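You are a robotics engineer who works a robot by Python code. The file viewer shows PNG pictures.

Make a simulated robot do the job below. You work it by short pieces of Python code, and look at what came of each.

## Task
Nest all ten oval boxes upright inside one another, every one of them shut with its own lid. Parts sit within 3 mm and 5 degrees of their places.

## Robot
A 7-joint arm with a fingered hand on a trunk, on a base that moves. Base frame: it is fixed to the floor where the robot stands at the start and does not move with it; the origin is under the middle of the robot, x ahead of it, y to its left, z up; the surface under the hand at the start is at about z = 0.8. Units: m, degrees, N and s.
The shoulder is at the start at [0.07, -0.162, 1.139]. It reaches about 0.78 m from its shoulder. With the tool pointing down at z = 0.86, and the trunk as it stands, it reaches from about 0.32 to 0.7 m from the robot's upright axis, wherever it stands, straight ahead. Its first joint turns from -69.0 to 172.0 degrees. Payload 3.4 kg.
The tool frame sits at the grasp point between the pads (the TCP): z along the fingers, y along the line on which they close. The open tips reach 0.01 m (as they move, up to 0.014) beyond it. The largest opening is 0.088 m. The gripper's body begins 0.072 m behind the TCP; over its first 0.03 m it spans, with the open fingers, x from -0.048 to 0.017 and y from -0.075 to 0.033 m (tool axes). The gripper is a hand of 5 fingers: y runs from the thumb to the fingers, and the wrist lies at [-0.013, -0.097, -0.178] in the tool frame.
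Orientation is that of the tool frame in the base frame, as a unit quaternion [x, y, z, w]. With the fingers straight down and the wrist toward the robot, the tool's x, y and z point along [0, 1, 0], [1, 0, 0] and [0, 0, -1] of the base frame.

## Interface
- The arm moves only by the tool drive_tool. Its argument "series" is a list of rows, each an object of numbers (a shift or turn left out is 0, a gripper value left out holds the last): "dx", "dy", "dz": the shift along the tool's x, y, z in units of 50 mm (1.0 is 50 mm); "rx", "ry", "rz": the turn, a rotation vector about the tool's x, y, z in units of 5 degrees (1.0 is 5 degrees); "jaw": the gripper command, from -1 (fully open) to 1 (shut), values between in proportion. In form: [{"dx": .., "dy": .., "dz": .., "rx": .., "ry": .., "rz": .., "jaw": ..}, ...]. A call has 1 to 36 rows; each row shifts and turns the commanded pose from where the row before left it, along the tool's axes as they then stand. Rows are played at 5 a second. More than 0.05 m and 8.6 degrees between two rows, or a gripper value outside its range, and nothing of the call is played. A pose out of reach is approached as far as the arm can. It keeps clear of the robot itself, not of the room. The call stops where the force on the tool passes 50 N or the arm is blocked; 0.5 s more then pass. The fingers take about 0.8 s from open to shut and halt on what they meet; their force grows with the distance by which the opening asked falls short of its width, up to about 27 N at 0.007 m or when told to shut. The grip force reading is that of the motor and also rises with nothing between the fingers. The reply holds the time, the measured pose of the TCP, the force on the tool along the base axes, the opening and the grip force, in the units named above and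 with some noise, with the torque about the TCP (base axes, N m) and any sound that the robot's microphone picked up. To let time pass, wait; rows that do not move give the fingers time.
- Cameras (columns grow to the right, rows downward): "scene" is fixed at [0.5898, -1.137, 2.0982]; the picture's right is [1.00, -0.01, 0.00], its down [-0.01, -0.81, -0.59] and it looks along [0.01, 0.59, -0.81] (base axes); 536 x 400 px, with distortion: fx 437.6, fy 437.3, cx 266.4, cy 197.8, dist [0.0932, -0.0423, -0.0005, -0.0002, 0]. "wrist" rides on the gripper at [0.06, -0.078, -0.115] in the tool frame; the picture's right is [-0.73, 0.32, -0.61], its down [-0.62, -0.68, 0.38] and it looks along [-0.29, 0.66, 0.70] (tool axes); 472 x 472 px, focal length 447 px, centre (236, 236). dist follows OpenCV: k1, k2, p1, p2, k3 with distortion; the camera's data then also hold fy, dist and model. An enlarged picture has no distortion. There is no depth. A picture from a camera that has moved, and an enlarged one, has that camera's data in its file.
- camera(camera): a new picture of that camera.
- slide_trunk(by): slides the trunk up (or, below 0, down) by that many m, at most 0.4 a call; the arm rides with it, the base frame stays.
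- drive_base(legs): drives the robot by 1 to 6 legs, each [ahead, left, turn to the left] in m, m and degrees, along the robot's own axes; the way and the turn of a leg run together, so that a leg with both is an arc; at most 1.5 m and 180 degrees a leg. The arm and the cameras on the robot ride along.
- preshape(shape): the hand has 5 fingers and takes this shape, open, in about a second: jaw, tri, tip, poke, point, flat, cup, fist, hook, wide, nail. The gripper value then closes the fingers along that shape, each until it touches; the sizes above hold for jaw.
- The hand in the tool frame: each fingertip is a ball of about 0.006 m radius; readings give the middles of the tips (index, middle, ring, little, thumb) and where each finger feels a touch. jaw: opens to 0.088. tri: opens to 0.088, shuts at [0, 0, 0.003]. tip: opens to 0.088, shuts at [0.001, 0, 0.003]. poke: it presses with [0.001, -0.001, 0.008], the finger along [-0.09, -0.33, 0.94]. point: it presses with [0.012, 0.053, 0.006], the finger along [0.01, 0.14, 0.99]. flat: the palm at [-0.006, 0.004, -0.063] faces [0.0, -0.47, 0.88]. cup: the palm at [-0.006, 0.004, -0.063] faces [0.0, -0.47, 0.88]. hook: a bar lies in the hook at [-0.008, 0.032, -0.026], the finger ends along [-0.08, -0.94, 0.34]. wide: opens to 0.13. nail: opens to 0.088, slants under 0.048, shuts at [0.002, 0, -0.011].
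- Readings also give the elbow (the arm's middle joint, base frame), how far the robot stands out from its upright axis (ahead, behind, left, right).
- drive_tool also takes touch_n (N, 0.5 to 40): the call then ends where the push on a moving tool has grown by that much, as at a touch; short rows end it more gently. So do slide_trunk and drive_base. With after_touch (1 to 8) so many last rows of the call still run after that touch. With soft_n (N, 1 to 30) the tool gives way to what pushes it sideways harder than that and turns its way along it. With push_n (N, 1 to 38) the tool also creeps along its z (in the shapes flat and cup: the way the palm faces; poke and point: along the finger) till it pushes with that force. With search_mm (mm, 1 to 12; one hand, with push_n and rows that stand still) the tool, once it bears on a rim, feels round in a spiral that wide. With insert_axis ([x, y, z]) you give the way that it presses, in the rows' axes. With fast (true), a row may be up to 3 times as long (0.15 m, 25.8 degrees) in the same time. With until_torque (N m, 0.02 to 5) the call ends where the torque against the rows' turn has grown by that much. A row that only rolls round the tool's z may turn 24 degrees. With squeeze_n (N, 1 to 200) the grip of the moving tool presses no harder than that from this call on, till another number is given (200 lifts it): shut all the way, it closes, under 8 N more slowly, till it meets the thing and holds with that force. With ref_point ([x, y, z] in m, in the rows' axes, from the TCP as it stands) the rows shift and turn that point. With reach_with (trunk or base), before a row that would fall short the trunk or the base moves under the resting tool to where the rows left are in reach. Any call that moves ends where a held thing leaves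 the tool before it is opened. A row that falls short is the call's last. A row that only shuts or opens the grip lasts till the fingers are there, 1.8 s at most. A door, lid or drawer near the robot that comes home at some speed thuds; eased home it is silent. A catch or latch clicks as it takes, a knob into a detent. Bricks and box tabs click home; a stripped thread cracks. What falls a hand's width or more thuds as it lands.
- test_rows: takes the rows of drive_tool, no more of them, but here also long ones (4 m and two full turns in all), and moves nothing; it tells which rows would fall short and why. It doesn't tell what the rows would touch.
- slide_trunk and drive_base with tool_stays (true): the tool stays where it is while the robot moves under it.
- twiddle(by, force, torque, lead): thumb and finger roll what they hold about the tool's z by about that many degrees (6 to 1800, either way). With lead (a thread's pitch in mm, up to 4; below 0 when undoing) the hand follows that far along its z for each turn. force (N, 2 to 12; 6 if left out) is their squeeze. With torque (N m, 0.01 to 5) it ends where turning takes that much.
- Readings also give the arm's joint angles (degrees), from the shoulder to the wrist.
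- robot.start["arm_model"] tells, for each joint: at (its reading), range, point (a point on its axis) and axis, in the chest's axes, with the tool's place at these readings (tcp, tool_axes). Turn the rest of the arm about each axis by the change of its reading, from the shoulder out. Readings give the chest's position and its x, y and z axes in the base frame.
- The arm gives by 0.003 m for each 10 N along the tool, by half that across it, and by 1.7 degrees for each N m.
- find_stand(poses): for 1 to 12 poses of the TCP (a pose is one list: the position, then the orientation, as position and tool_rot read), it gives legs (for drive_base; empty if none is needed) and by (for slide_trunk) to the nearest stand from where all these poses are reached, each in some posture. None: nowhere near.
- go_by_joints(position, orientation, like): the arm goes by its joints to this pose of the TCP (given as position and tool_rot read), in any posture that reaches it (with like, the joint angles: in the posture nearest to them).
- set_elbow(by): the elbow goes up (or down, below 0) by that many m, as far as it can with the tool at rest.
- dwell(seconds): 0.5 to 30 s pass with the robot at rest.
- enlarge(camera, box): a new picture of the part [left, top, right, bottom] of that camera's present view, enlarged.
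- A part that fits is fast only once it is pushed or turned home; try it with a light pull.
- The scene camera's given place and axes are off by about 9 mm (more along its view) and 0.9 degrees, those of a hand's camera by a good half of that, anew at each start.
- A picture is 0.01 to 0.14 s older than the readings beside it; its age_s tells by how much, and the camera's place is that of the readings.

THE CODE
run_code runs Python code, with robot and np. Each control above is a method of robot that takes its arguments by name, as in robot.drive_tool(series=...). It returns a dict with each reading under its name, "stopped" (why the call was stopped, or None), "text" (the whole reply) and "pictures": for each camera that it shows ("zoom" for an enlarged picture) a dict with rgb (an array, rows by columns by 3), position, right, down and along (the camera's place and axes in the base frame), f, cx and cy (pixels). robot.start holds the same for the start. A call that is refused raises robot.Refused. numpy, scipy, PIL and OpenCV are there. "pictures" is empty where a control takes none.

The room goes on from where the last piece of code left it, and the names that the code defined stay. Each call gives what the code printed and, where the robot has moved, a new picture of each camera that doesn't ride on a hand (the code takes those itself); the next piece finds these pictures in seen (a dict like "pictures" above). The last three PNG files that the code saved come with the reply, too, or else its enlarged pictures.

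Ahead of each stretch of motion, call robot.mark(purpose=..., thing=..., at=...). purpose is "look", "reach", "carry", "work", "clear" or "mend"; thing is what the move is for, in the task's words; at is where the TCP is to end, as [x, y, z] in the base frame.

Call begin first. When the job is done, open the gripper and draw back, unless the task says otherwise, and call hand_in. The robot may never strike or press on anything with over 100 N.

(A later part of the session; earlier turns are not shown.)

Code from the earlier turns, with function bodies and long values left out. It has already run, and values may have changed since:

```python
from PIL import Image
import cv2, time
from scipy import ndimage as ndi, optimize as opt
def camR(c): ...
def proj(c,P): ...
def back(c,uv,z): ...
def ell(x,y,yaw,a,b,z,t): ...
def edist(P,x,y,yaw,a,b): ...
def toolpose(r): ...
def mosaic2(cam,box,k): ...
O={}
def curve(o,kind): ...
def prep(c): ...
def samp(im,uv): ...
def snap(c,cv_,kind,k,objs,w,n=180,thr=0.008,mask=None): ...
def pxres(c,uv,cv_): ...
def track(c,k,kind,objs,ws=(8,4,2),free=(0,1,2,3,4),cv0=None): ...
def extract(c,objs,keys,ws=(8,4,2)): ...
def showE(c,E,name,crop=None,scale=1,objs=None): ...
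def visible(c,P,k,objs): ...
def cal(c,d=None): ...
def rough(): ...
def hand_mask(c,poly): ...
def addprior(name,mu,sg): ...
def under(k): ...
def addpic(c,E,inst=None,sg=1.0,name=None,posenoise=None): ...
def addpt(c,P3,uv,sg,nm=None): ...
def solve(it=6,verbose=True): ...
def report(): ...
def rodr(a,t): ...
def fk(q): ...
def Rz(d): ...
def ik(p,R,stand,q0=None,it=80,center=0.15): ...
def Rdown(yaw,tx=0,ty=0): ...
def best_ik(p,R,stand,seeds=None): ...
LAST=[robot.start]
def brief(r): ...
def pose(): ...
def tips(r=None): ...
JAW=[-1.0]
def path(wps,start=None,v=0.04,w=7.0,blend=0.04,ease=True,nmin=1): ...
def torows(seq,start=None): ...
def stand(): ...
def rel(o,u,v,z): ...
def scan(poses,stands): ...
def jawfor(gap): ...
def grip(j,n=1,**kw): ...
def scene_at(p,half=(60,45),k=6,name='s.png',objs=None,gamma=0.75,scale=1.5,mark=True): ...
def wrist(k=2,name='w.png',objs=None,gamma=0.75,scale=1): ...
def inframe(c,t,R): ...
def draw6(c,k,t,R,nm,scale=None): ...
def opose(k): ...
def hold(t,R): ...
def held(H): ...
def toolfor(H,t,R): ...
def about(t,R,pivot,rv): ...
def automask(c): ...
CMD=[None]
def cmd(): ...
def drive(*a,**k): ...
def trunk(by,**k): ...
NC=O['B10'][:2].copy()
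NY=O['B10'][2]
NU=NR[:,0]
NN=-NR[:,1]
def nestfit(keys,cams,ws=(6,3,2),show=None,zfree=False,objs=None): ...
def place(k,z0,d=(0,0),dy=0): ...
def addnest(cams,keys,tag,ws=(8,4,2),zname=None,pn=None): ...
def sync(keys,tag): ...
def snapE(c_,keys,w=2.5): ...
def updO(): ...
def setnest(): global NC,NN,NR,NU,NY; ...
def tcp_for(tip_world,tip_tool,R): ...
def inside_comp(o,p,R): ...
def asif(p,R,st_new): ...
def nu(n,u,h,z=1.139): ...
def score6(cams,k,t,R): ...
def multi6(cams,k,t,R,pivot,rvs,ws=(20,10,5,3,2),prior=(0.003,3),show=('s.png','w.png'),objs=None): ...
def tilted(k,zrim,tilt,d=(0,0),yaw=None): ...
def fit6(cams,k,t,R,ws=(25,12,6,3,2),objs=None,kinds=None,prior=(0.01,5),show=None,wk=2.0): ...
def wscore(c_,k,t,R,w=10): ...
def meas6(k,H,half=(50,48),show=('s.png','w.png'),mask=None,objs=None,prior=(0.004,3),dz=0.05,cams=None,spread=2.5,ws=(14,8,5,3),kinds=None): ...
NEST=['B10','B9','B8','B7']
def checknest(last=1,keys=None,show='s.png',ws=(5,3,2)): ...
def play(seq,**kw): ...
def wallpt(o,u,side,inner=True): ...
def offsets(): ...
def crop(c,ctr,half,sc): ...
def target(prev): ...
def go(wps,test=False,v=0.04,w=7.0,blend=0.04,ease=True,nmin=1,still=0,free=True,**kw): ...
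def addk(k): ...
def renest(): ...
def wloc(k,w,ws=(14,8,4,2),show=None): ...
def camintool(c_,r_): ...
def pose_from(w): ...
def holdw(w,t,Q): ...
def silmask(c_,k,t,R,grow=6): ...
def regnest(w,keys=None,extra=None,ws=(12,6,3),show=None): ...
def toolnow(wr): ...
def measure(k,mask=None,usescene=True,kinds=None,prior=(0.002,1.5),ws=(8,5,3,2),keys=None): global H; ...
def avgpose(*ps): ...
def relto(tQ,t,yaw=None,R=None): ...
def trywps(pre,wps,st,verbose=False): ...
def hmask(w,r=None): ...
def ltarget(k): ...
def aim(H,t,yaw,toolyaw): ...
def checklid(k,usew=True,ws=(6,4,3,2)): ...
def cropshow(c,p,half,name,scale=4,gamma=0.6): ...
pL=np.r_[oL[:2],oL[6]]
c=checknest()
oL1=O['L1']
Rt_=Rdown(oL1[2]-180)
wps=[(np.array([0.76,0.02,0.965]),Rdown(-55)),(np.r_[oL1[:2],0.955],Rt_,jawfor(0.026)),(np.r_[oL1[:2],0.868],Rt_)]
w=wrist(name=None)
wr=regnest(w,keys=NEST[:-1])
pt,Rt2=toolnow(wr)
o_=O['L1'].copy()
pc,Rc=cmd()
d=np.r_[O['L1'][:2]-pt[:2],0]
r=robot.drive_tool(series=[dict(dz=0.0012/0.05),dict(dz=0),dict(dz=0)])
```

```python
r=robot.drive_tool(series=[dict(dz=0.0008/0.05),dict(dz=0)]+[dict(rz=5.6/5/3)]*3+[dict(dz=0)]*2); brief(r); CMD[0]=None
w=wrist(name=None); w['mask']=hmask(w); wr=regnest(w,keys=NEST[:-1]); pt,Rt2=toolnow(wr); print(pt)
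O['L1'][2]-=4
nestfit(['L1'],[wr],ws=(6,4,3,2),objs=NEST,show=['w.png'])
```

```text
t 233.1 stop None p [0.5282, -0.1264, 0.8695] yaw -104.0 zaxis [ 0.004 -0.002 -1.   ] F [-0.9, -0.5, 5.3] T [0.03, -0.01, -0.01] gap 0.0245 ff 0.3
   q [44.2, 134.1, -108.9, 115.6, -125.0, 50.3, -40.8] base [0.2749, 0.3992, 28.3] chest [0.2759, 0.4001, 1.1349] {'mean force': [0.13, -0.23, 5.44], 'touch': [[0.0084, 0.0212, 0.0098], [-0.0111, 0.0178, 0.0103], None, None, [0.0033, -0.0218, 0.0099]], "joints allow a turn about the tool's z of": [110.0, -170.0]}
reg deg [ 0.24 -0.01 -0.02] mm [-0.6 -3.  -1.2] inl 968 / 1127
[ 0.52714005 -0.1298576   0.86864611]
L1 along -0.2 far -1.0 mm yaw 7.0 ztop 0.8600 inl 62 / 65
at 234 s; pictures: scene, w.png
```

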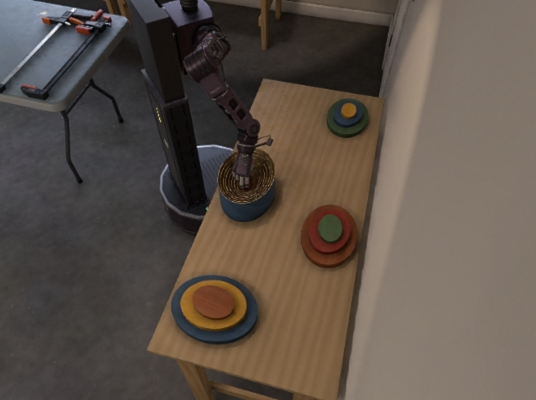

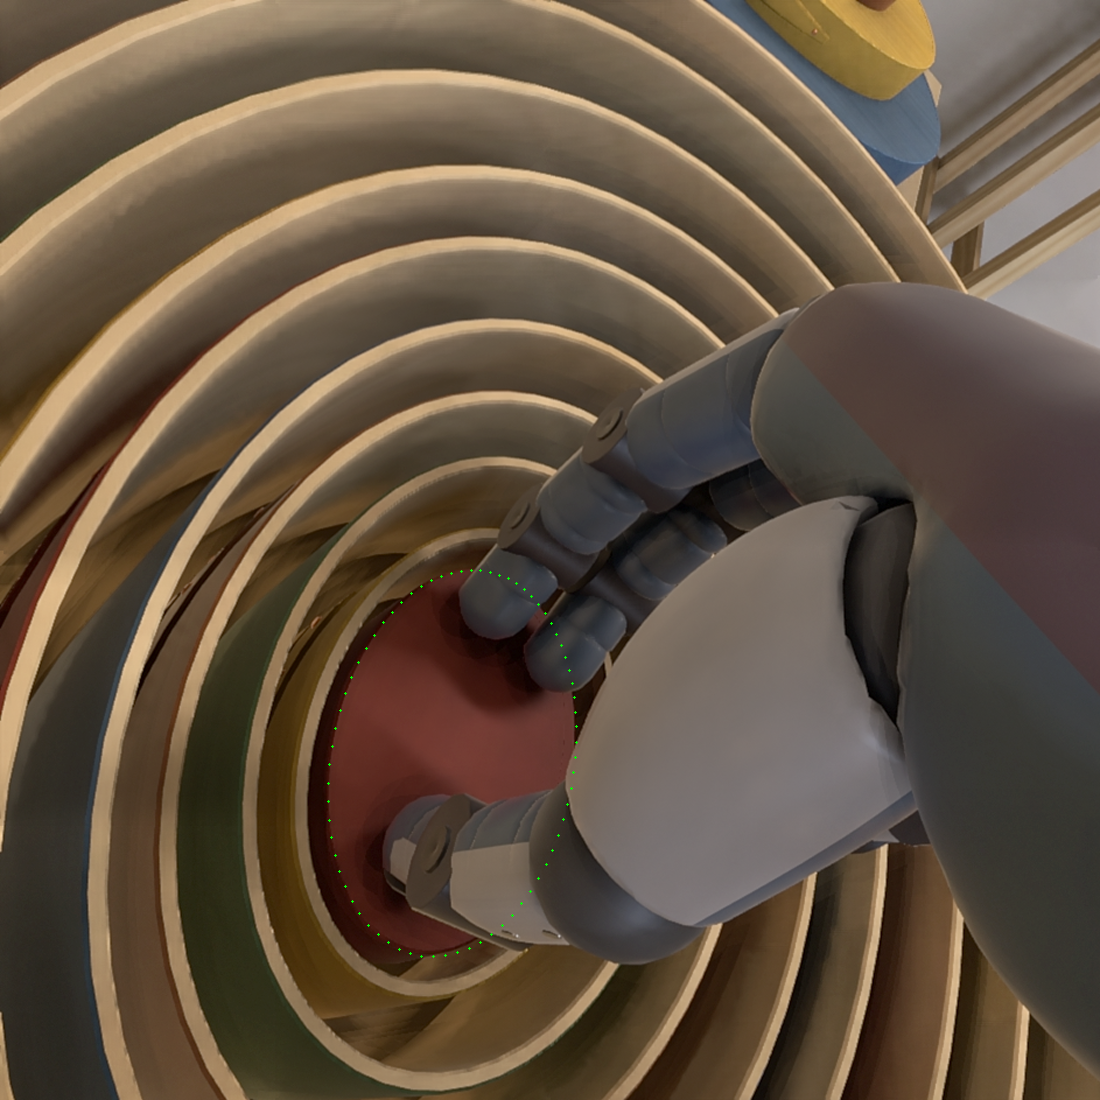

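```python
print(np.array(LAST[0]['fingertips'])); print(LAST[0]['text'])
def rectify(c,ctr,z,half=0.045,res=8000,yaw=None,gamma=0.55):
    yaw=NY if yaw is None else yaw; n=int(2*half*res); g=(np.arange(n)+.5)/res-half
    U,V=np.meshgrid(g,-g); P=np.c_[U.ravel(),V.ravel(),np.zeros(U.size)]@Rz(yaw).T+np.r_[ctr[:2],z]
    uv=proj(c,P).reshape(n,n,2).astype(np.float32); im=cv2.remap(c['rgb'],uv[...,0],uv[...,1],cv2.INTER_CUBIC)
    return (255*(im/255.)**gamma).astype(np.uint8),lambda p:((np.array(p)[...,:2]-ctr[:2])@Rz(yaw)[:2,:2]*[1,-1]+half)*res-.5
def rect_show(c,o,name,half=0.045,res=8000,yaws=(0,)):
    im,f=rectify(c,o[:2],o[6],half,res)
    for dy,col in zip(yaws,[(0,255,0),(0,255,255),(255,255,0)]):
        for u in f(ell(o[0],o[1],NY+dy,o[3],o[4],o[6],np.linspace(0,2*np.pi,60,endpoint=False))): cv2.circle(im,(int(round(u[0])),int(round(u[1]))),1,col,-1)
    Image.fromarray(im).save(name)
rect_show(wr,O['L1'],'w.png',res=11000,yaws=(7,1))
```

```text
[[ 0.0072  0.0205  0.004 ]
 [-0.0075  0.0191  0.0028]
 [-0.0213 -0.0065 -0.047 ]
 [-0.0297 -0.007  -0.0523]
 [ 0.0003 -0.0196  0.0028]]
time_s: 233.1
position: [0.5282, -0.1264, 0.8695]
tool_rot: [0.993, -0.122, 0.002, 0.001]
wrist_force: [-0.9, -0.5, 5.3]
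mean force: [0.13, -0.23, 5.44]
torque: [0.03, -0.01, -0.01]
finger_gap: 0.0245
finger_force: 0.3
shape: tri
fingertips: [[0.0072, 0.0205, 0.004], [-0.0075, 0.0191, 0.0028], [-0.0213, -0.0065, -0.047], [-0.0297, -0.007, -0.0523], [0.0003, -0.0196, 0.0028]]
touch: [[0.0084, 0.0212, 0.0098], [-0.0111, 0.0178, 0.0103], -, -, [0.0033, -0.0218, 0.0099]]
joint angles: [44.2, 134.1, -108.9, 115.6, -125.0, 50.3, -40.8]
elbow: [0.4019, 0.0101, 1.2671]
joints allow a turn about the tool's z of: [110.0, -170.0]
trunk travel left (down, up): [-0.621, 0.319]
robot x, y, heading: [0.2749, 0.3992, 28.3]
stands out: [0.261, 0.261, 0.261, 0.626]
chest position: [0.2759, 0.4001, 1.1349]
chest axes: [[0.8814, 0.4723, 0.001], [-0.4723, 0.8814, 0.0017], [-0.0001, -0.002, 1.0]]
at 234 s; pictures: w.png
```

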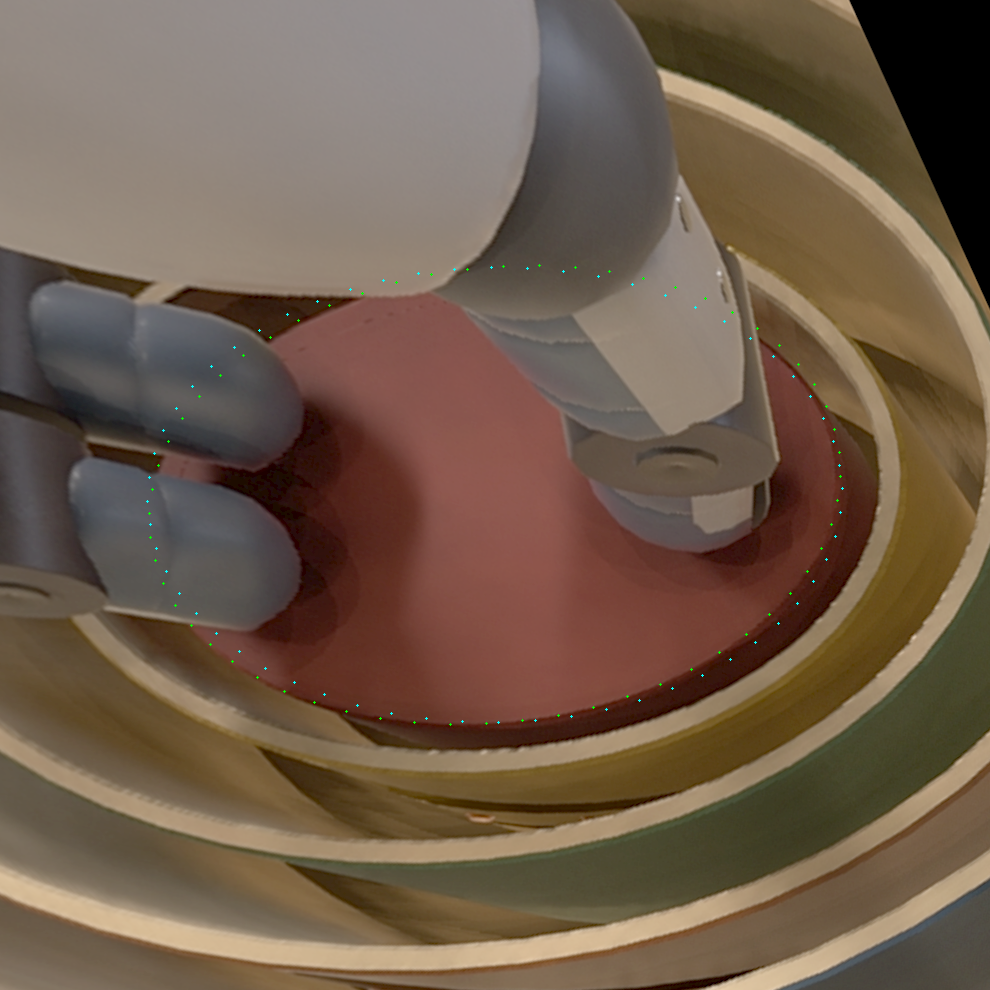

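```python
j=jawfor(0.042)
r=robot.drive_tool(series=[dict(dz=-0.004/0.05),dict(rz=-3/5,jaw=j),dict(rz=-3/5),dict(dz=0),dict(dz=0.0032/0.05),dict(dz=0),dict(dz=0)]); brief(r); JAW[0]=j; CMD[0]=None; print(r['fingertips'])
w=wrist(name=None); w['mask']=hmask(w); wr=regnest(w,keys=NEST[:-1]); pt,Rt2=toolnow(wr); print(pt)
nestfit(['L1'],[wr],ws=(4,3,2),objs=NEST)
rect_show(wr,O['L1'],'w.png',res=11000,yaws=(7,1))
```

```text
t 235.6 stop None p [0.5277, -0.1257, 0.8693] yaw -97.9 zaxis [ 0.004 -0.002 -1.   ] F [-0.8, -0.7, 3.3] T [-0.01, 0.02, 0.01] gap 0.0427 ff 0.2
   q [44.5, 135.4, -110.4, 116.7, -130.0, 47.1, -42.8] base [0.2749, 0.3992, 28.3] chest [0.2762, 0.3998, 1.1349] {'mean force': [0.28, -0.1, 3.18], 'touch': [[0.0065, 0.029, 0.0097], [-0.0087, 0.0259, 0.0104], None, None, [0.0003, -0.0312, 0.01]], "joints allow a turn about the tool's z of": [120.0, -160.0]}
[[0.0073, 0.0269, 0.0043], [-0.0077, 0.0276, 0.004], [-0.0213, -0.0065, -0.047], [-0.0297, -0.007, -0.0523], [0.001, -0.0281, 0.0037]]
reg deg [ 0.3   0.1  -0.01] mm [-1.1 -1.9 -0.4] inl 950 / 1127
[ 0.52679585 -0.1290696   0.86894693]
L1 along 0.5 far -1.4 mm yaw 8.0 ztop 0.8600 inl 60 / 64
at 236 s; pictures: scene, w.png
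```

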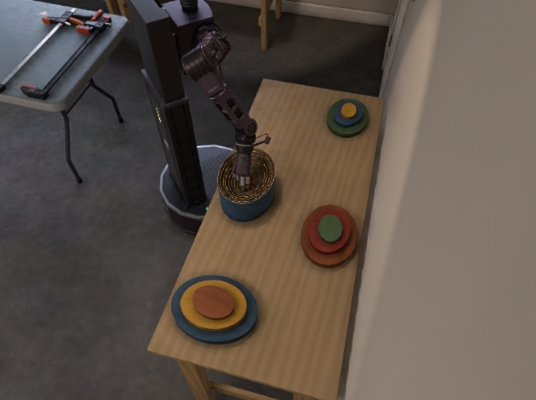

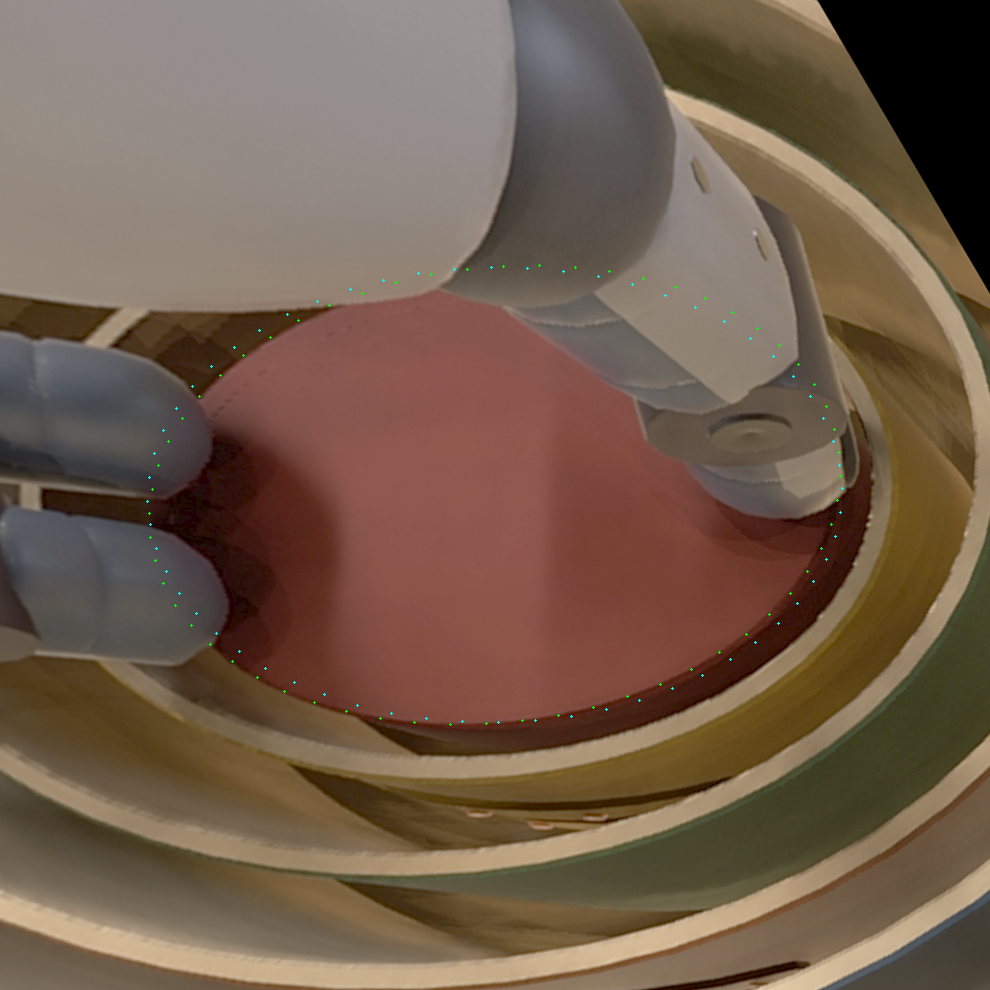

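```python
r=robot.drive_tool(series=[dict(rz=2/5)]*3+[dict(dz=0)]*2); brief(r); CMD[0]=None
w=wrist(name=None); w['mask']=hmask(w); wr=regnest(w,keys=NEST[:-1]); pt,Rt2=toolnow(wr); print(pt)
O['L1'][2]-=3
nestfit(['L1'],[wr],ws=(6,4,3,2),objs=NEST)
rect_show(wr,O['L1'],'w.png',res=11000,yaws=(7,1))
```

```text
t 236.8 stop None p [0.528, -0.1261, 0.8691] yaw -104.2 zaxis [ 0.004 -0.    -1.   ] F [-0.5, 0.0, 4.2] T [0.02, -0.01, 0.04] gap 0.0418 ff 0.0
   q [43.8, 134.0, -108.8, 115.6, -124.7, 50.0, -40.7] base [0.2749, 0.3992, 28.3] chest [0.2759, 0.3997, 1.1349] {'mean force': [-0.47, -0.09, 4.16], 'touch': [[0.008, 0.0278, 0.0103], [-0.0094, 0.0262, 0.0098], None, None, [0.0018, -0.0305, 0.0099]], "joints allow a turn about the tool's z of": [110.0, -170.0]}
reg deg [0.39 0.08 0.06] mm [ 0.4 -3.1 -0.8] inl 964 / 1135
[ 0.52696679 -0.12941432  0.86868383]
L1 along 1.0 far 0.1 mm yaw 0.5 ztop 0.8600 inl 24 / 28
at 237 s; pictures: scene, w.png
```

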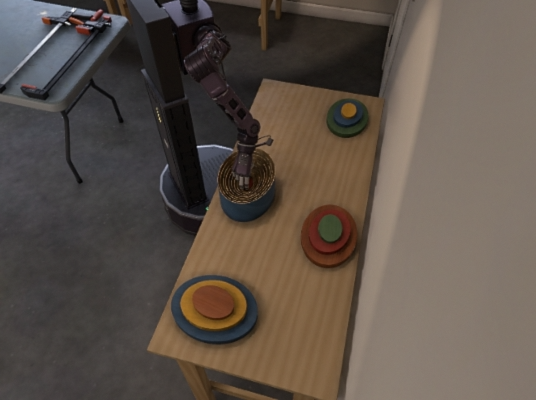

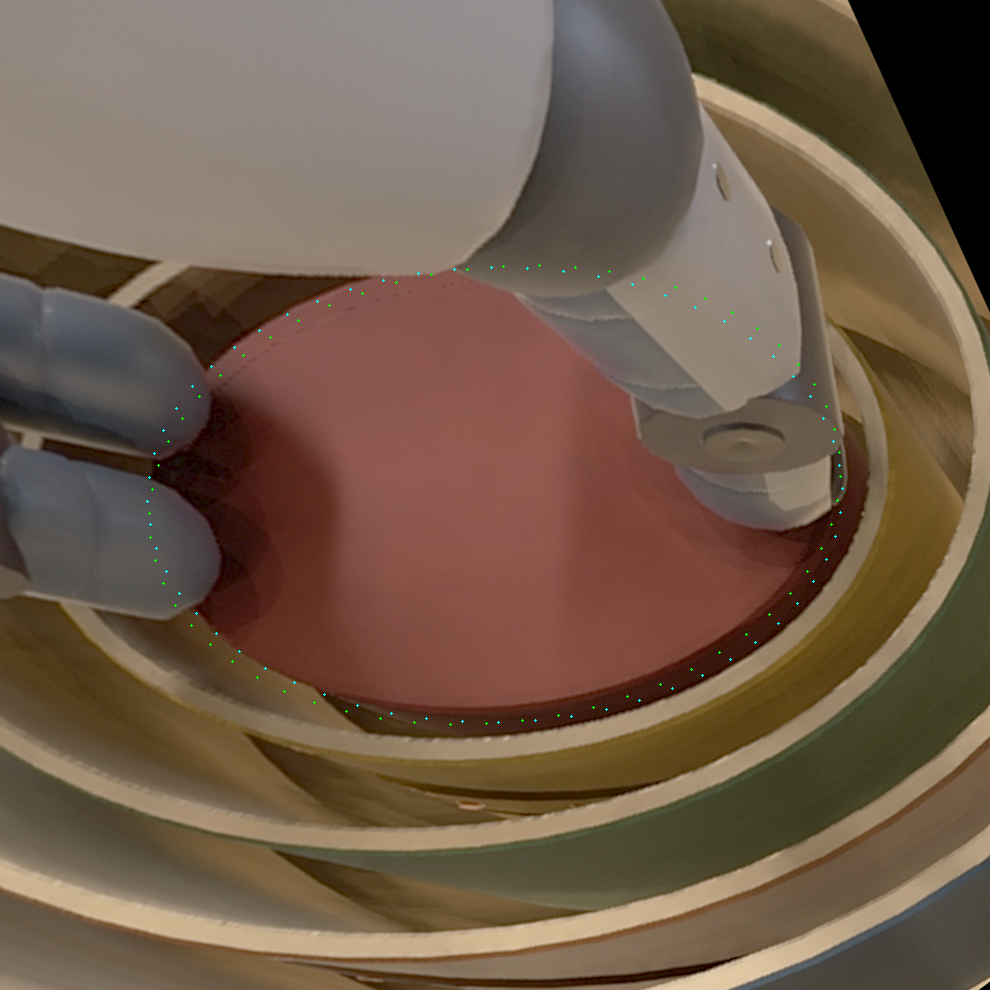

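```python
def logim(c):
    if '_log' not in c or c.get('_logid')!=id(c['rgb']):
        c['_log']=cv2.GaussianBlur(np.log(c['rgb'].astype(np.float32)/255+0.06),(0,0),1.0); c['_logid']=id(c['rgb'])
    return c['_log']
def edgescore(c,P,Pn,ok):
    """summed log-colour step across the curve points P (Pn: points a little outward)"""
    uv=proj(c,P); N=proj(c,Pn)-uv; N/=np.linalg.norm(N,axis=1)[:,None]; im=logim(c)
    a=samp(im,(uv+1.5*N)[:,None,:])[:,0]; b=samp(im,(uv-1.5*N)[:,None,:])[:,0]
    return np.minimum(np.linalg.norm(a-b,axis=-1),0.45)[ok].sum()
def lidsearch(cams,k,o,objs=(),zfree=False,span=(0.002,0.002,5),n=6):
    tt=np.linspace(0,2*np.pi,180,endpoint=False); oks=[]
    for c in cams:
        P=ell(*o[:5],o[6],tt); uv=proj(c,P); Hh,Ww=c['rgb'].shape[:2]
        ok=(uv[:,0]>8)&(uv[:,0]<Ww-9)&(uv[:,1]>8)&(uv[:,1]<Hh-9)&visible(c,P,k,{j:O[j] for j in objs})
        if c.get('mask') is not None: ok&=~c['mask'][uv[:,1].clip(0,Hh-1).astype(int),uv[:,0].clip(0,Ww-1).astype(int)]
        oks.append(ok)
    def sc(p):
        x,y,yaw,z=o[0]+p[0]*1e-3,o[1]+p[1]*1e-3,o[2]+p[2]*2,o[6]+(p[3]*1e-3 if zfree else 0)
        P=ell(x,y,yaw,o[3],o[4],z,tt); Pn=ell(x,y,yaw,o[3]+1e-4,o[4]+1e-4,z,tt)
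        return -sum(edgescore(c,P,Pn,ok) for c,ok in zip(cams,oks))
    rng=np.random.default_rng(0); S=rng.uniform(-1,1,(500,4))*[span[0]*1e3,span[1]*1e3,span[2]/2,1.0]; v=np.array([sc(p) for p in S])
    res=[opt.minimize(sc,S[i],method='Nelder-Mead',options=dict(xatol=0.02,fatol=0.01,initial_simplex=S[i]+np.r_[np.zeros((1,4)),np.eye(4)*0.3])) for i in np.argsort(v)[:n]]
    res.sort(key=lambda r_:r_.fun); out=[]
    for r_ in res:
        p=r_.x; q=o.copy(); q[0]+=p[0]*1e-3; q[1]+=p[1]*1e-3; q[2]+=p[2]*2; q[5:7]+=p[3]*1e-3*zfree; out.append(q)
    for r_,q in list(zip(res,out))[:3]: print(k,'score %.1f/%d along %.1f far %.1f yaw %.1f ztop %.4f'%(-r_.fun,sum(x.sum() for x in oks),(q[:2]-NC)@NU[:2]*1e3,(q[:2]-NC)@NN[:2]*1e3,(q[2]-NY+90)%180-90,q[6]))
    return out[0]
o=O['L1'].copy(); o[:2]=NC-0.001*NN[:2]; o[2]=NY+3
o=lidsearch([wr],'L1',o,objs=NEST[:-1]); rect_show(wr,o,'w.png',res=11000,yaws=(o[2]-NY,))
```

```text
L1 score 29.2/68 along 0.5 far -1.4 yaw 6.0 ztop 0.8600
L1 score 29.2/68 along 0.5 far -1.4 yaw 6.0 ztop 0.8600
L1 score 29.2/68 along 0.5 far -1.4 yaw 6.0 ztop 0.8600
at 237 s; pictures: w.png
```

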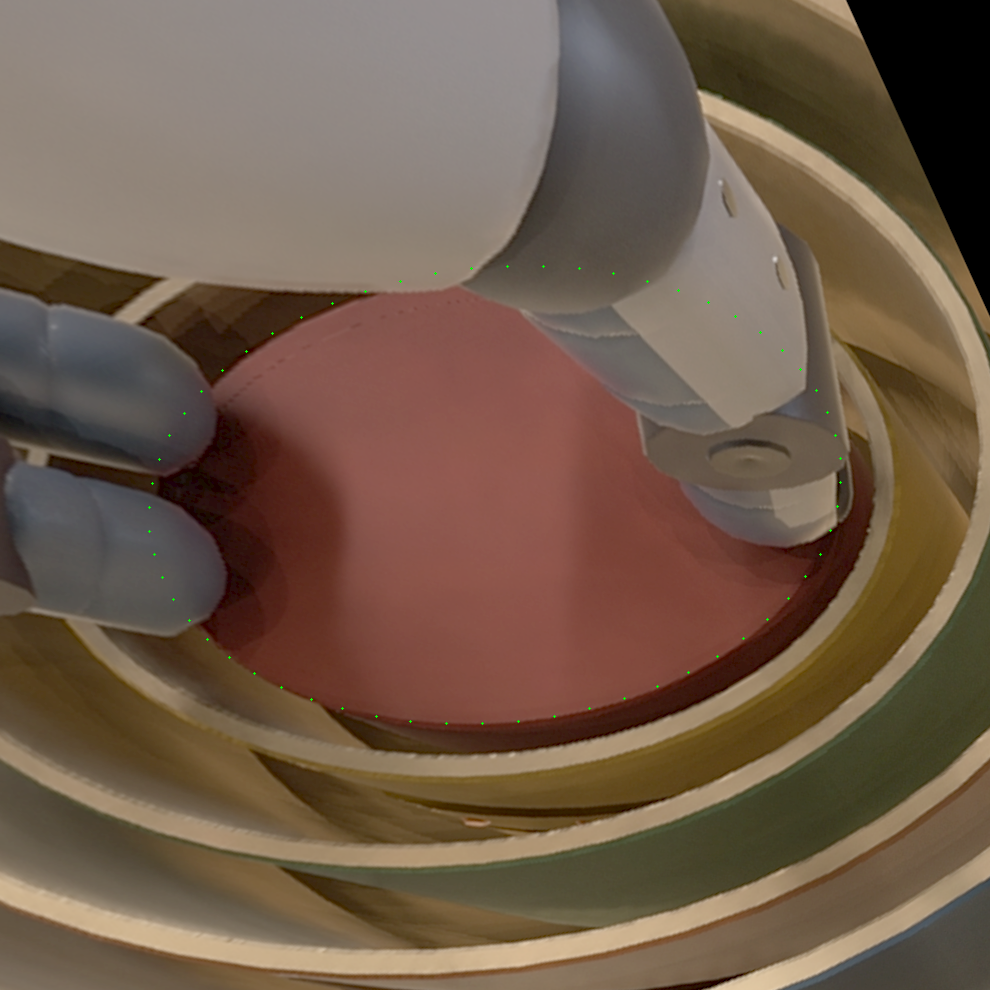

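```python
r=robot.drive_tool(series=[dict(rz=2/5)]*4+[dict(dz=0)]*2); brief(r); CMD[0]=None
w=wrist(name=None); w['mask']=hmask(w); wr=regnest(w,keys=NEST[:-1]); pt,Rt2=toolnow(wr); print(pt)
o[2]-=2.5
o=lidsearch([wr],'L1',o,objs=NEST[:-1]); rect_show(wr,o,'w.png',res=11000,yaws=(o[2]-NY,))
```

```text
t 238.1 stop None p [0.5284, -0.1264, 0.8695] yaw -112.1 zaxis [ 0.002 -0.002 -1.   ] F [0.3, 0.2, 4.2] T [-0.05, 0.06, 0.05] gap 0.0418 ff 0.0
   q [42.9, 132.3, -106.7, 113.7, -117.8, 53.7, -38.4] base [0.2749, 0.3992, 28.3] chest [0.2762, 0.3998, 1.1349] {'mean force': [0.6, -0.09, 3.78], 'touch': [None, [-0.008, 0.0259, 0.0099], None, None, [0.0035, -0.0315, 0.0103]], "joints allow a turn about the tool's z of": [110.0, -170.0]}
reg deg [0.25 0.06 0.07] mm [-0.2 -2.5  0.2] inl 990 / 1185
[ 0.52730736 -0.12946568  0.86909613]
L1 score 25.9/65 along 0.8 far -1.1 yaw 0.7 ztop 0.8600
L1 score 25.9/65 along 1.1 far -1.1 yaw 1.6 ztop 0.8600
L1 score 25.9/65 along 1.1 far -1.1 yaw 1.6 ztop 0.8600
at 238 s; pictures: scene, w.png
```

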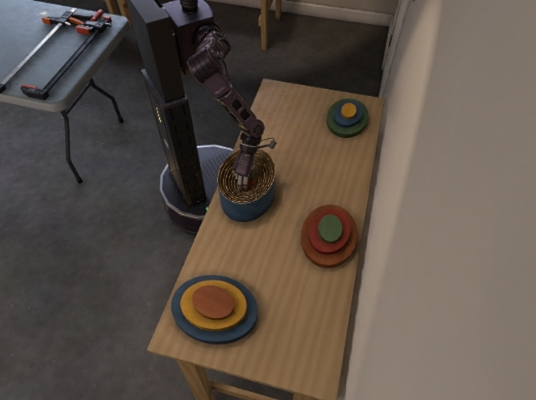

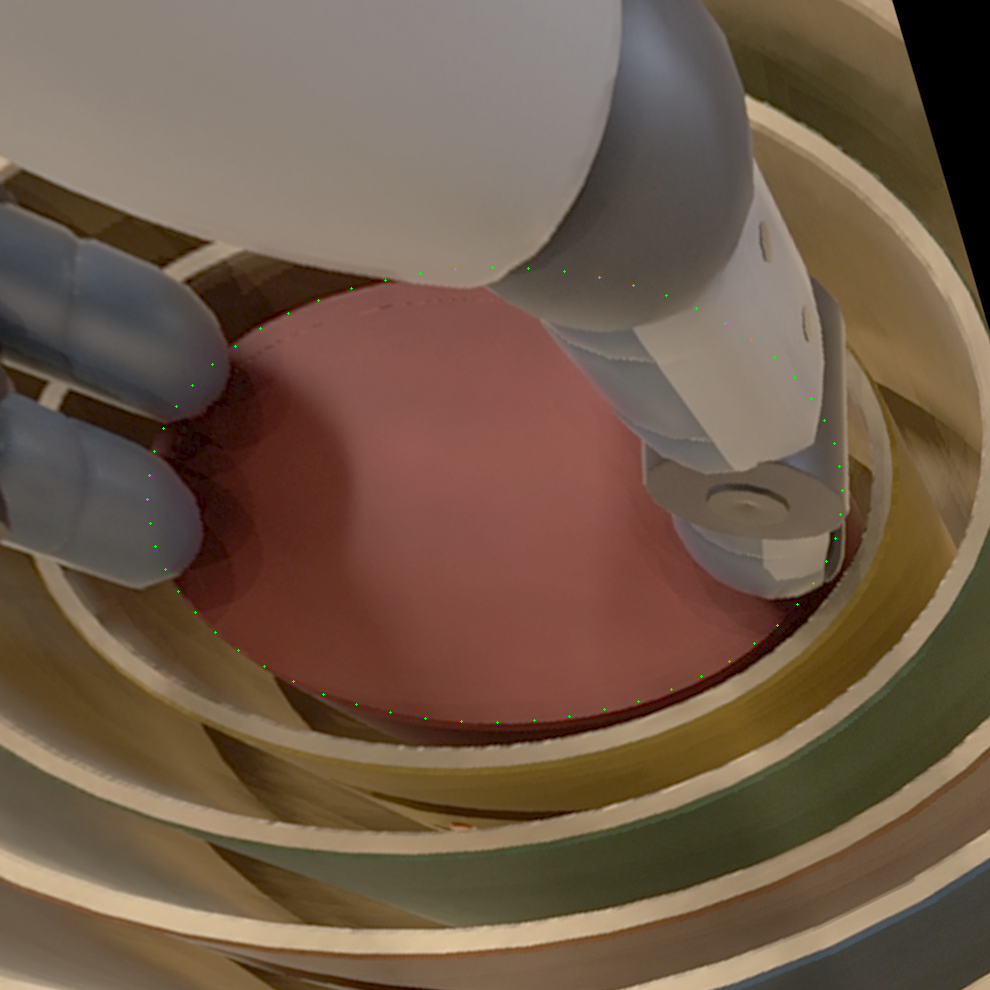

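```python
O['L1']=o
robot.mark(purpose='reach',thing='yellow lid 2',at=[float(x) for x in pL])
pc,Rc=cmd(); Rg=Rdown(O['L2'][2]-90)
wps=[(pc+[0,0,0.012],Rc),(pc+[0,0,0.085],Rc),(np.array([0.76,0.02,0.96]),Rdown(-58),jawfor(0.07)),(pL+[0,0,0.07],Rg,jawfor(0.076)),(pL+[0,0,0.022],Rg)]
go(wps,test=True,v=0.04,w=7.5,blend=0.03)
r=go(wps,v=0.04,w=7.5,blend=0.03,still=2)
c=checknest(); offsets()
w=wrist(name=None); w['mask']=hmask(w)
o=wloc('L2',w,show=['w.png']); print(o); o5=wloc('L5',w)
```

```text
21 every row is in reach
t 244.1 stop None p [0.9452, 0.2704, 0.8761] yaw -12.2 zaxis [-0.001  0.002 -1.   ] F [0.3, 0.5, 0.3] T [0.01, 0.01, 0.0] gap 0.0771 ff 0.0
   q [-57.5, 123.4, 22.1, 91.5, -119.0, 41.4, -87.0] base [0.2749, 0.3992, 28.3] chest [0.2786, 0.3994, 1.1349] {'mean force': [-0.09, 0.08, 0.16], "joints allow a turn about the tool's z of": [60.0, -30.0]}
   rows 23 err mm [-0.3  0.9  0.2] deg [0.09 0.07 0.09]
B10 along -0.0 far 0.0 mm yaw 0.0 ztop 0.9141 inl 361 / 361
B9 along -1.3 far -0.6 mm yaw -0.3 ztop 0.9077 inl 361 / 361
B8 along -0.0 far 0.1 mm yaw -3.1 ztop 0.9013 inl 361 / 361
B7 along 0.4 far -1.8 mm yaw -2.8 ztop 0.8949 inl 361 / 361
B6 along -0.3 far -0.6 mm yaw -2.2 ztop 0.8885 inl 361 / 361
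B5 along 0.4 far -1.7 mm yaw -0.9 ztop 0.8822 inl 361 / 361
B4 along 0.1 far -0.7 mm yaw -2.2 ztop 0.8758 inl 361 / 361
B3 along -1.3 far -1.1 mm yaw 1.1 ztop 0.8694 inl 361 / 361
B2 along -1.0 far -1.1 mm yaw 0.9 ztop 0.8629 inl 361 / 361
L1 along 0.5 far -0.6 mm yaw -2.6 ztop 0.8600 inl 155 / 155
B10 abs -0.0 0.0 yaw 0.0
B9 abs -1.3 -0.6 yaw -0.3  rel -1.3 -0.7 |1.4| yaw -0.3
B8 abs -0.0 0.1 yaw -3.1  rel 1.3 0.8 |1.5| yaw -2.8
B7 abs 0.4 -1.8 yaw -2.8  rel 0.5 -1.9 |2.0| yaw 0.4
B6 abs -0.3 -0.6 yaw -2.2  rel -0.8 1.2 |1.4| yaw 0.6
B5 abs 0.4 -1.7 yaw -0.9  rel 0.7 -1.1 |1.3| yaw 1.3
B4 abs 0.1 -0.7 yaw -2.2  rel -0.3 1.0 |1.1| yaw -1.3
B3 abs -1.3 -1.1 yaw 1.1  rel -1.4 -0.4 |1.4| yaw 3.3
B2 abs -1.0 -1.1 yaw 0.9  rel 0.3 -0.0 |0.3| yaw -0.2
L1 abs 0.5 -0.6 yaw -2.6  rel 1.5 0.5 |1.5| yaw -3.6
fit L2 t [0.9453 0.2681 0.8411] yaw 77.6 up [ 0.007 -0.006  1.   ] tilt 0.5 inl 112 / 142 cam gap [-0. -0.  0.]
[9.45263330e-01 2.68147934e-01 7.76044467e+01 4.32624616e-02
 3.00523041e-02 8.41098831e-01 8.54490413e-01]
fit L5 t [0.9453 0.2685 0.8229] yaw 62.0 up [ 0.006 -0.001  1.   ] tilt 0.3 inl 89 / 91 cam gap [ 0. -0.  0.]
at 244 s; pictures: scene, s.png, w.png
```

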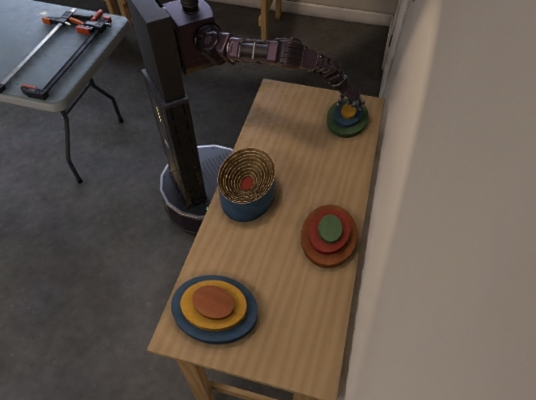

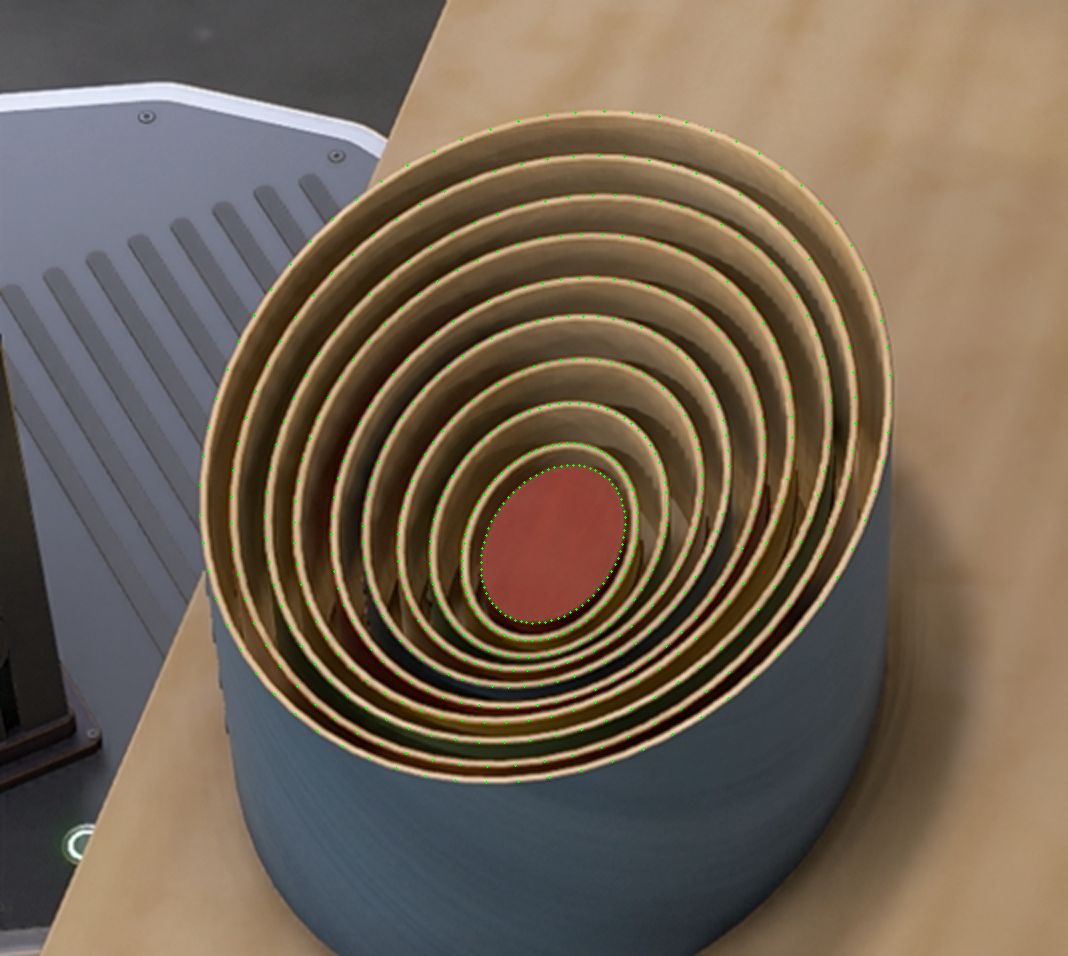

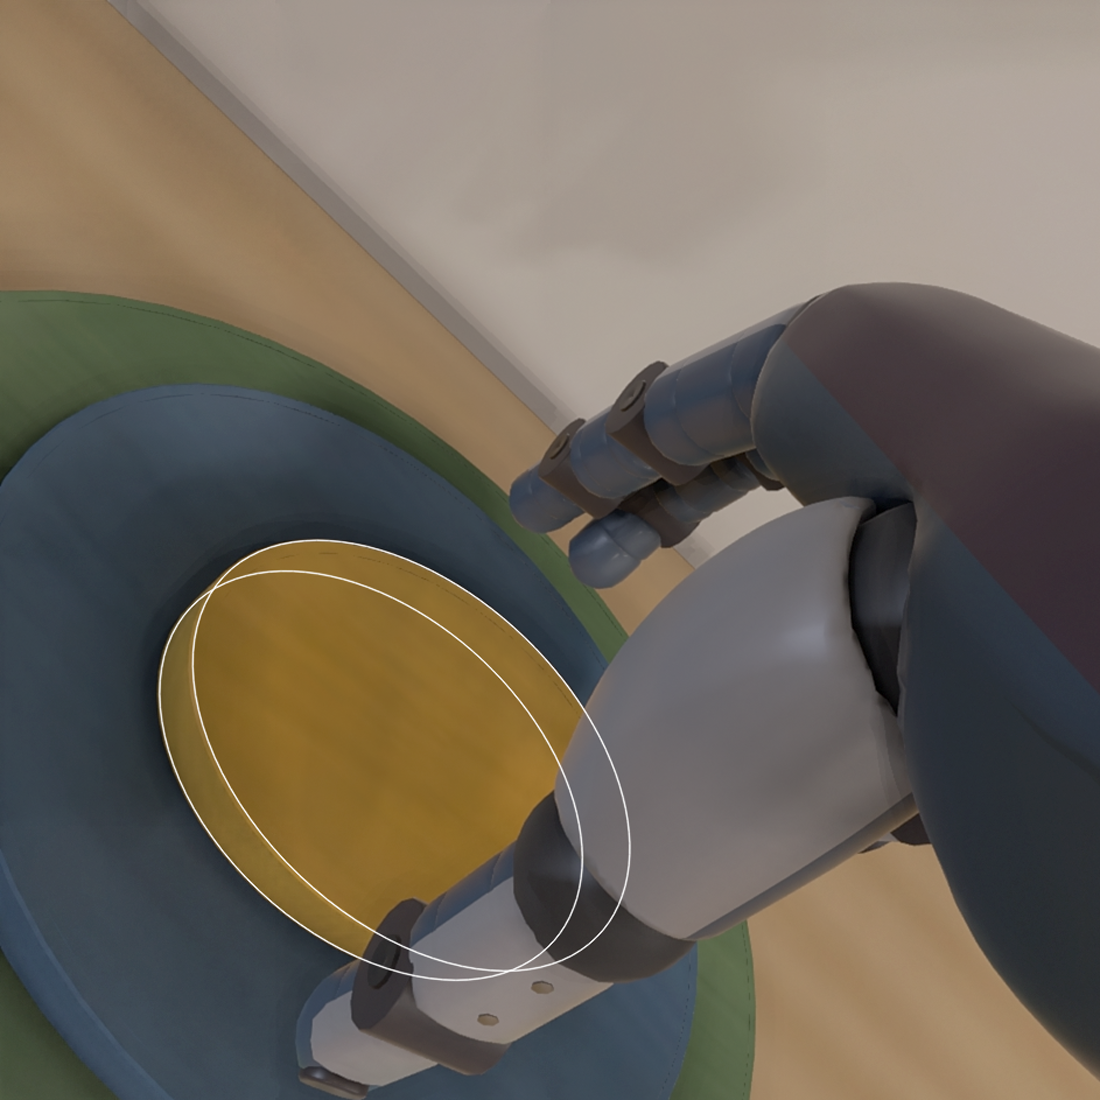

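```python
oL2=o.copy(); oL1=O['L1'].copy()
robot.mark(purpose='mend',thing='red lid 1',at=[float(oL1[0]),float(oL1[1]),0.869])
pc,Rc=cmd(); Rt_=Rdown(-107.5)
pr=np.r_[oL1[:2]+[0.0011,0.0028],0.879]
wps=[(pc+[0,0,0.04],Rc),(np.array([0.76,0.02,0.96]),Rdown(-58)),(np.r_[pr[:2],0.955],Rt_,jawfor(0.042)),(pr,Rt_)]
r=go(wps,v=0.04,w=7.5,blend=0.03,still=2)
def look1(o):
    w=wrist(name=None); w['mask']=hmask(w); wr=regnest(w,keys=NEST[:-1]); pt,Rt2=toolnow(wr); print(pt)
    o=lidsearch([wr],'L1',o,objs=NEST[:-1],n=4); rect_show(wr,o,'w.png',res=11000,yaws=(o[2]-NY,)); return o,wr,pt
oA,wrA,pt=look1(oL1)
```

```text
t 249.2 stop None p [0.5267, -0.1263, 0.8769] yaw -107.4 zaxis [ 0.     0.002 -1.   ] F [0.2, -0.3, 0.1] T [0.01, 0.04, 0.03] gap 0.0421 ff 0.2
   q [37.7, 133.5, -106.0, 115.7, -120.7, 48.2, -38.0] base [0.2749, 0.3992, 28.3] chest [0.2759, 0.3992, 1.1347] {'mean force': [0.04, -0.2, 0.18], "joints allow a turn about the tool's z of": [110.0, -60.0]}
   rows 22 err mm [-2.  -1.1 -2.1] deg [ 0.11 -0.02  0.14]
reg deg [0.22 0.08 0.02] mm [-0.  -2.6  0. ] inl 1087 / 1206
[ 0.52640924 -0.12856179  0.87700601]
L1 score 37.4/88 along 0.4 far -1.1 yaw -0.3 ztop 0.8600
L1 score 37.4/88 along 0.4 far -1.1 yaw -0.6 ztop 0.8600
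L1 score 37.4/88 along 0.4 far -1.1 yaw -0.6 ztop 0.8600
at 249 s; pictures: scene, w.png
```

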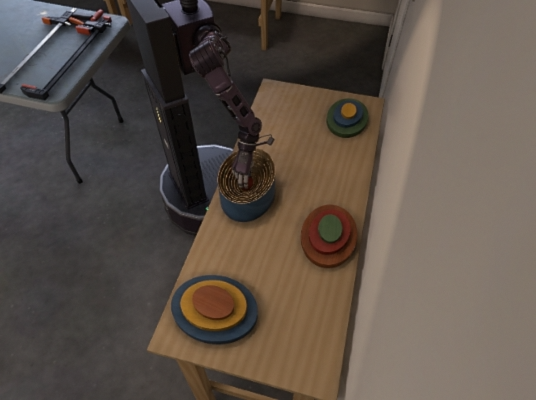

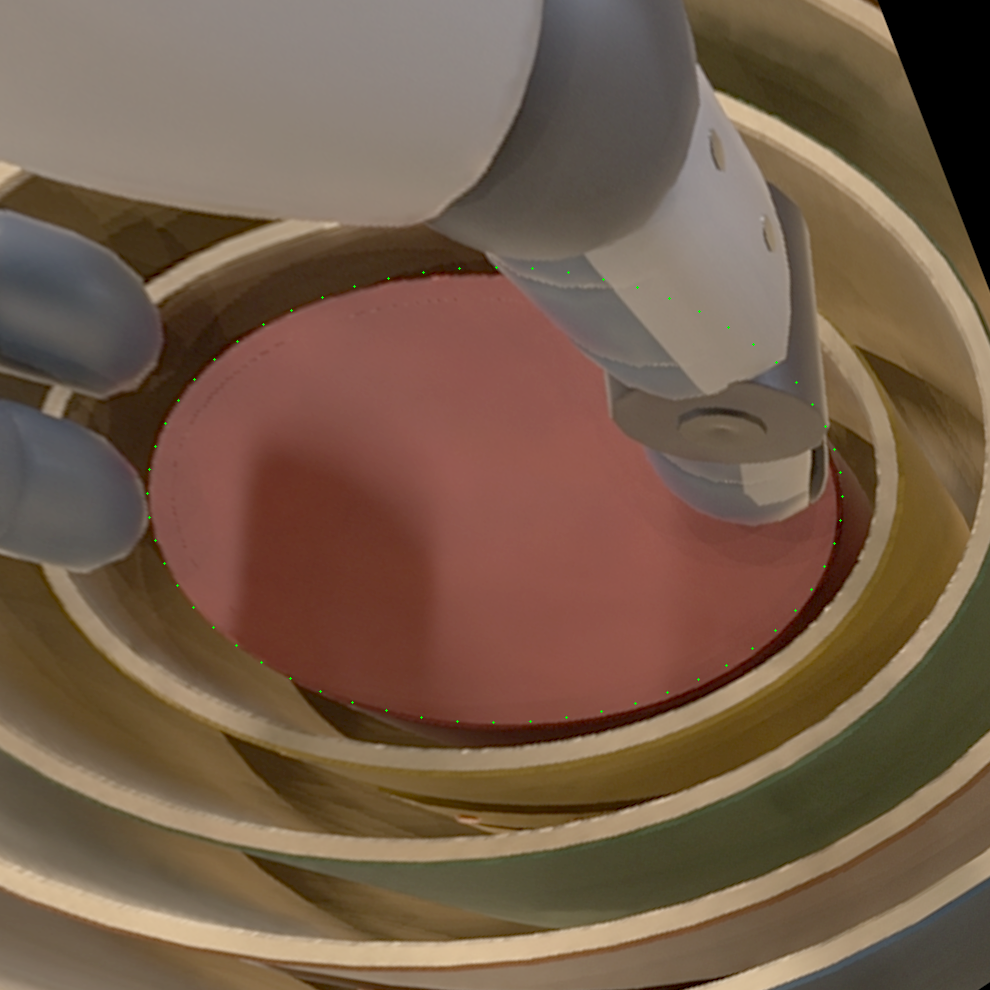

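```python
for da,db in [(0,0),(-.0002,-.0002),(-.0002,-.0004),(0,-.0003),(-.0004,-.0004),(-.0002,-.0006)]:
    q=oA.copy(); q[3]+=da; q[4]+=db; print(da,db,end=' ')
    lidsearch([wrA],'L1',q,objs=NEST[:-1],n=1)
```

```text
0 0 L1 score 47.1/110 along 0.2 far -0.7 yaw -2.3 ztop 0.8600
-0.0002 -0.0002 L1 score 48.1/112 along 0.4 far -0.8 yaw -1.1 ztop 0.8600
-0.0002 -0.0004 L1 score 47.8/112 along -0.2 far -0.6 yaw -2.9 ztop 0.8600
0 -0.0003 L1 score 48.1/112 along 0.1 far -0.7 yaw -2.3 ztop 0.8600
-0.0004 -0.0004 L1 score 48.1/113 along -0.2 far -0.4 yaw -3.4 ztop 0.8600
-0.0002 -0.0006 L1 score 47.7/112 along -0.2 far -0.4 yaw -3.6 ztop 0.8600
at 249 s; pictures: none, as the robot has not moved
```

```python
def lidrefine(cams,k,o,objs=(),zfree=False,ws=(4,3,2.5),sfree=True,quiet=False):
    tt=np.linspace(0,2*np.pi,240,endpoint=False); o=o.copy(); s0=o[3:5].copy(); ds=0
    for w_ in ws:
        obs=[]
        for c in cams:
            P=ell(o[0],o[1],o[2],s0[0]+ds,s0[1]+ds,o[6],tt); Pn=ell(o[0],o[1],o[2],s0[0]+ds+1e-4,s0[1]+ds+1e-4,o[6],tt); uv=proj(c,P); Hh,Ww=c['rgb'].shape[:2]
            T=proj(c,ell(o[0],o[1],o[2],s0[0]+ds,s0[1]+ds,o[6],tt+1e-3))-uv; T/=np.linalg.norm(T,axis=1)[:,None]; N=np.c_[T[:,1],-T[:,0]]; N*=np.sign(np.sum(N*(proj(c,Pn)-uv),1))[:,None]
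            ok=(uv[:,0]>8)&(uv[:,0]<Ww-9)&(uv[:,1]>8)&(uv[:,1]<Hh-9)&visible(c,P,k,{j:O[j] for j in objs})
            if c.get('mask') is not None: ok&=~c['mask'][uv[:,1].clip(0,Hh-1).astype(int),uv[:,0].clip(0,Ww-1).astype(int)]
            uv,N=uv[ok],N[ok]; ww=w_*(1 if c['cam']=='wrist' else 0.7); s=np.arange(-ww,ww+.01,0.25); g=np.linalg.norm(np.gradient(samp(logim(c),uv[:,None]+s[None,:,None]*N[:,None]),0.25,axis=1),axis=-1)
            g=ndi.gaussian_filter1d(g,2,axis=1); i=g.argmax(1); good=(i>0)&(i<len(s)-1)&(g.max(1)>0.03); obs.append((c,(uv+s[i][:,None]*N)[good]))
        def mk(p): return (o[0]+p[0],o[1]+p[1],o[2]+p[2],s0[0]+p[4],s0[1]+p[4],o[6]+p[3])
        f=lambda p:np.r_[np.concatenate([pxres(c,uv,mk(p))/(1.5 if c['cam']=='wrist' else 1) for c,uv in obs]),p[3]/(0.01 if zfree else 1e-6),p[4]/(0.0002 if sfree else 1e-6)]
        s=opt.least_squares(f,[0,0,0,0,ds],x_scale=[.001,.001,1,.001,.001],loss='cauchy',f_scale=.6); p=s.x; ds=p[4]; o[:3]+=p[:3]; o[5:7]+=p[3]
    if not quiet: print(k,'along %.1f far %.1f yaw %.1f ztop %.4f ds %.2f'%((o[:2]-NC)@NU[:2]*1e3,(o[:2]-NC)@NN[:2]*1e3,(o[2]-NY+90)%180-90,o[6],ds*1e3),'inl',int((np.abs(s.fun)<1).sum()),'/',len(s.fun))
    return o
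oA=oL1.copy(); oA=lidrefine([wrA],'L1',oA,objs=NEST[:-1]); _=lidrefine([c],'L1',oL1,objs=NEST[:-1]); _=lidrefine([c,wrA],'L1',oL1,objs=NEST[:-1],zfree=True)
pc,Rc=cmd(); d=np.r_[oA[:2]-pt[:2],0]-0.0005*NU; print(d)
r=go([(pc+d+[0,0,-0.004],Rc),(pc+d+[0,0,-0.0105],Rc)],v=0.002,blend=0.002,ease=False,touch_n=2.5)
w=wrist(name=None); w['mask']=hmask(w); wrB=regnest(w,keys=NEST[:-1]); oB=lidrefine([wrB],'L1',oA,objs=NEST[:-1])
```

```text
L1 along 0.2 far -0.7 yaw -2.3 ztop 0.8600 ds -0.23 inl 128 / 134
L1 along 0.4 far -0.7 yaw -2.5 ztop 0.8600 ds 0.02 inl 239 / 239
L1 along 0.4 far -0.8 yaw -1.9 ztop 0.8600 ds -0.10 inl 366 / 372
[ 0.00101494 -0.00016964  0.        ]
t 251.2 stop stopped in row 6: the force on the tool changed by as much as was asked; the commanded pose now lies on the row's line, as far along as the tool got p [0.5295, -0.1257, 0.871] yaw -107.4 zaxis [ 0.     0.002 -1.   ] F [-0.2, 0.8, 0.4] T [0.03, -0.02, -0.01] gap 0.0417 ff 0.0
   q [38.2, 132.2, -106.9, 115.1, -121.7, 48.1, -36.8] base [0.2749, 0.3992, 28.3] chest [0.2759, 0.3992, 1.1347] {"joints allow a turn about the tool's z of": [110.0, -170.0], 'stopped in row 6': "the force on the tool changed by as much as was asked; the commanded pose now lies on the row's line, as far along as the tool got"}
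   rows 6 err mm [1.1 0.4 3.9] deg [ 0.04 -0.01  0.05]
reg deg [0.27 0.05 0.01] mm [ 0.6 -1.8 -0.1] inl 1005 / 1164
L1 along 0.3 far -0.8 yaw -2.6 ztop 0.8600 ds -0.30 inl 61 / 67
at 251 s; pictures: scene, 1058_zoom.png, 1059_zoom.png, 1060_zoom.png
```

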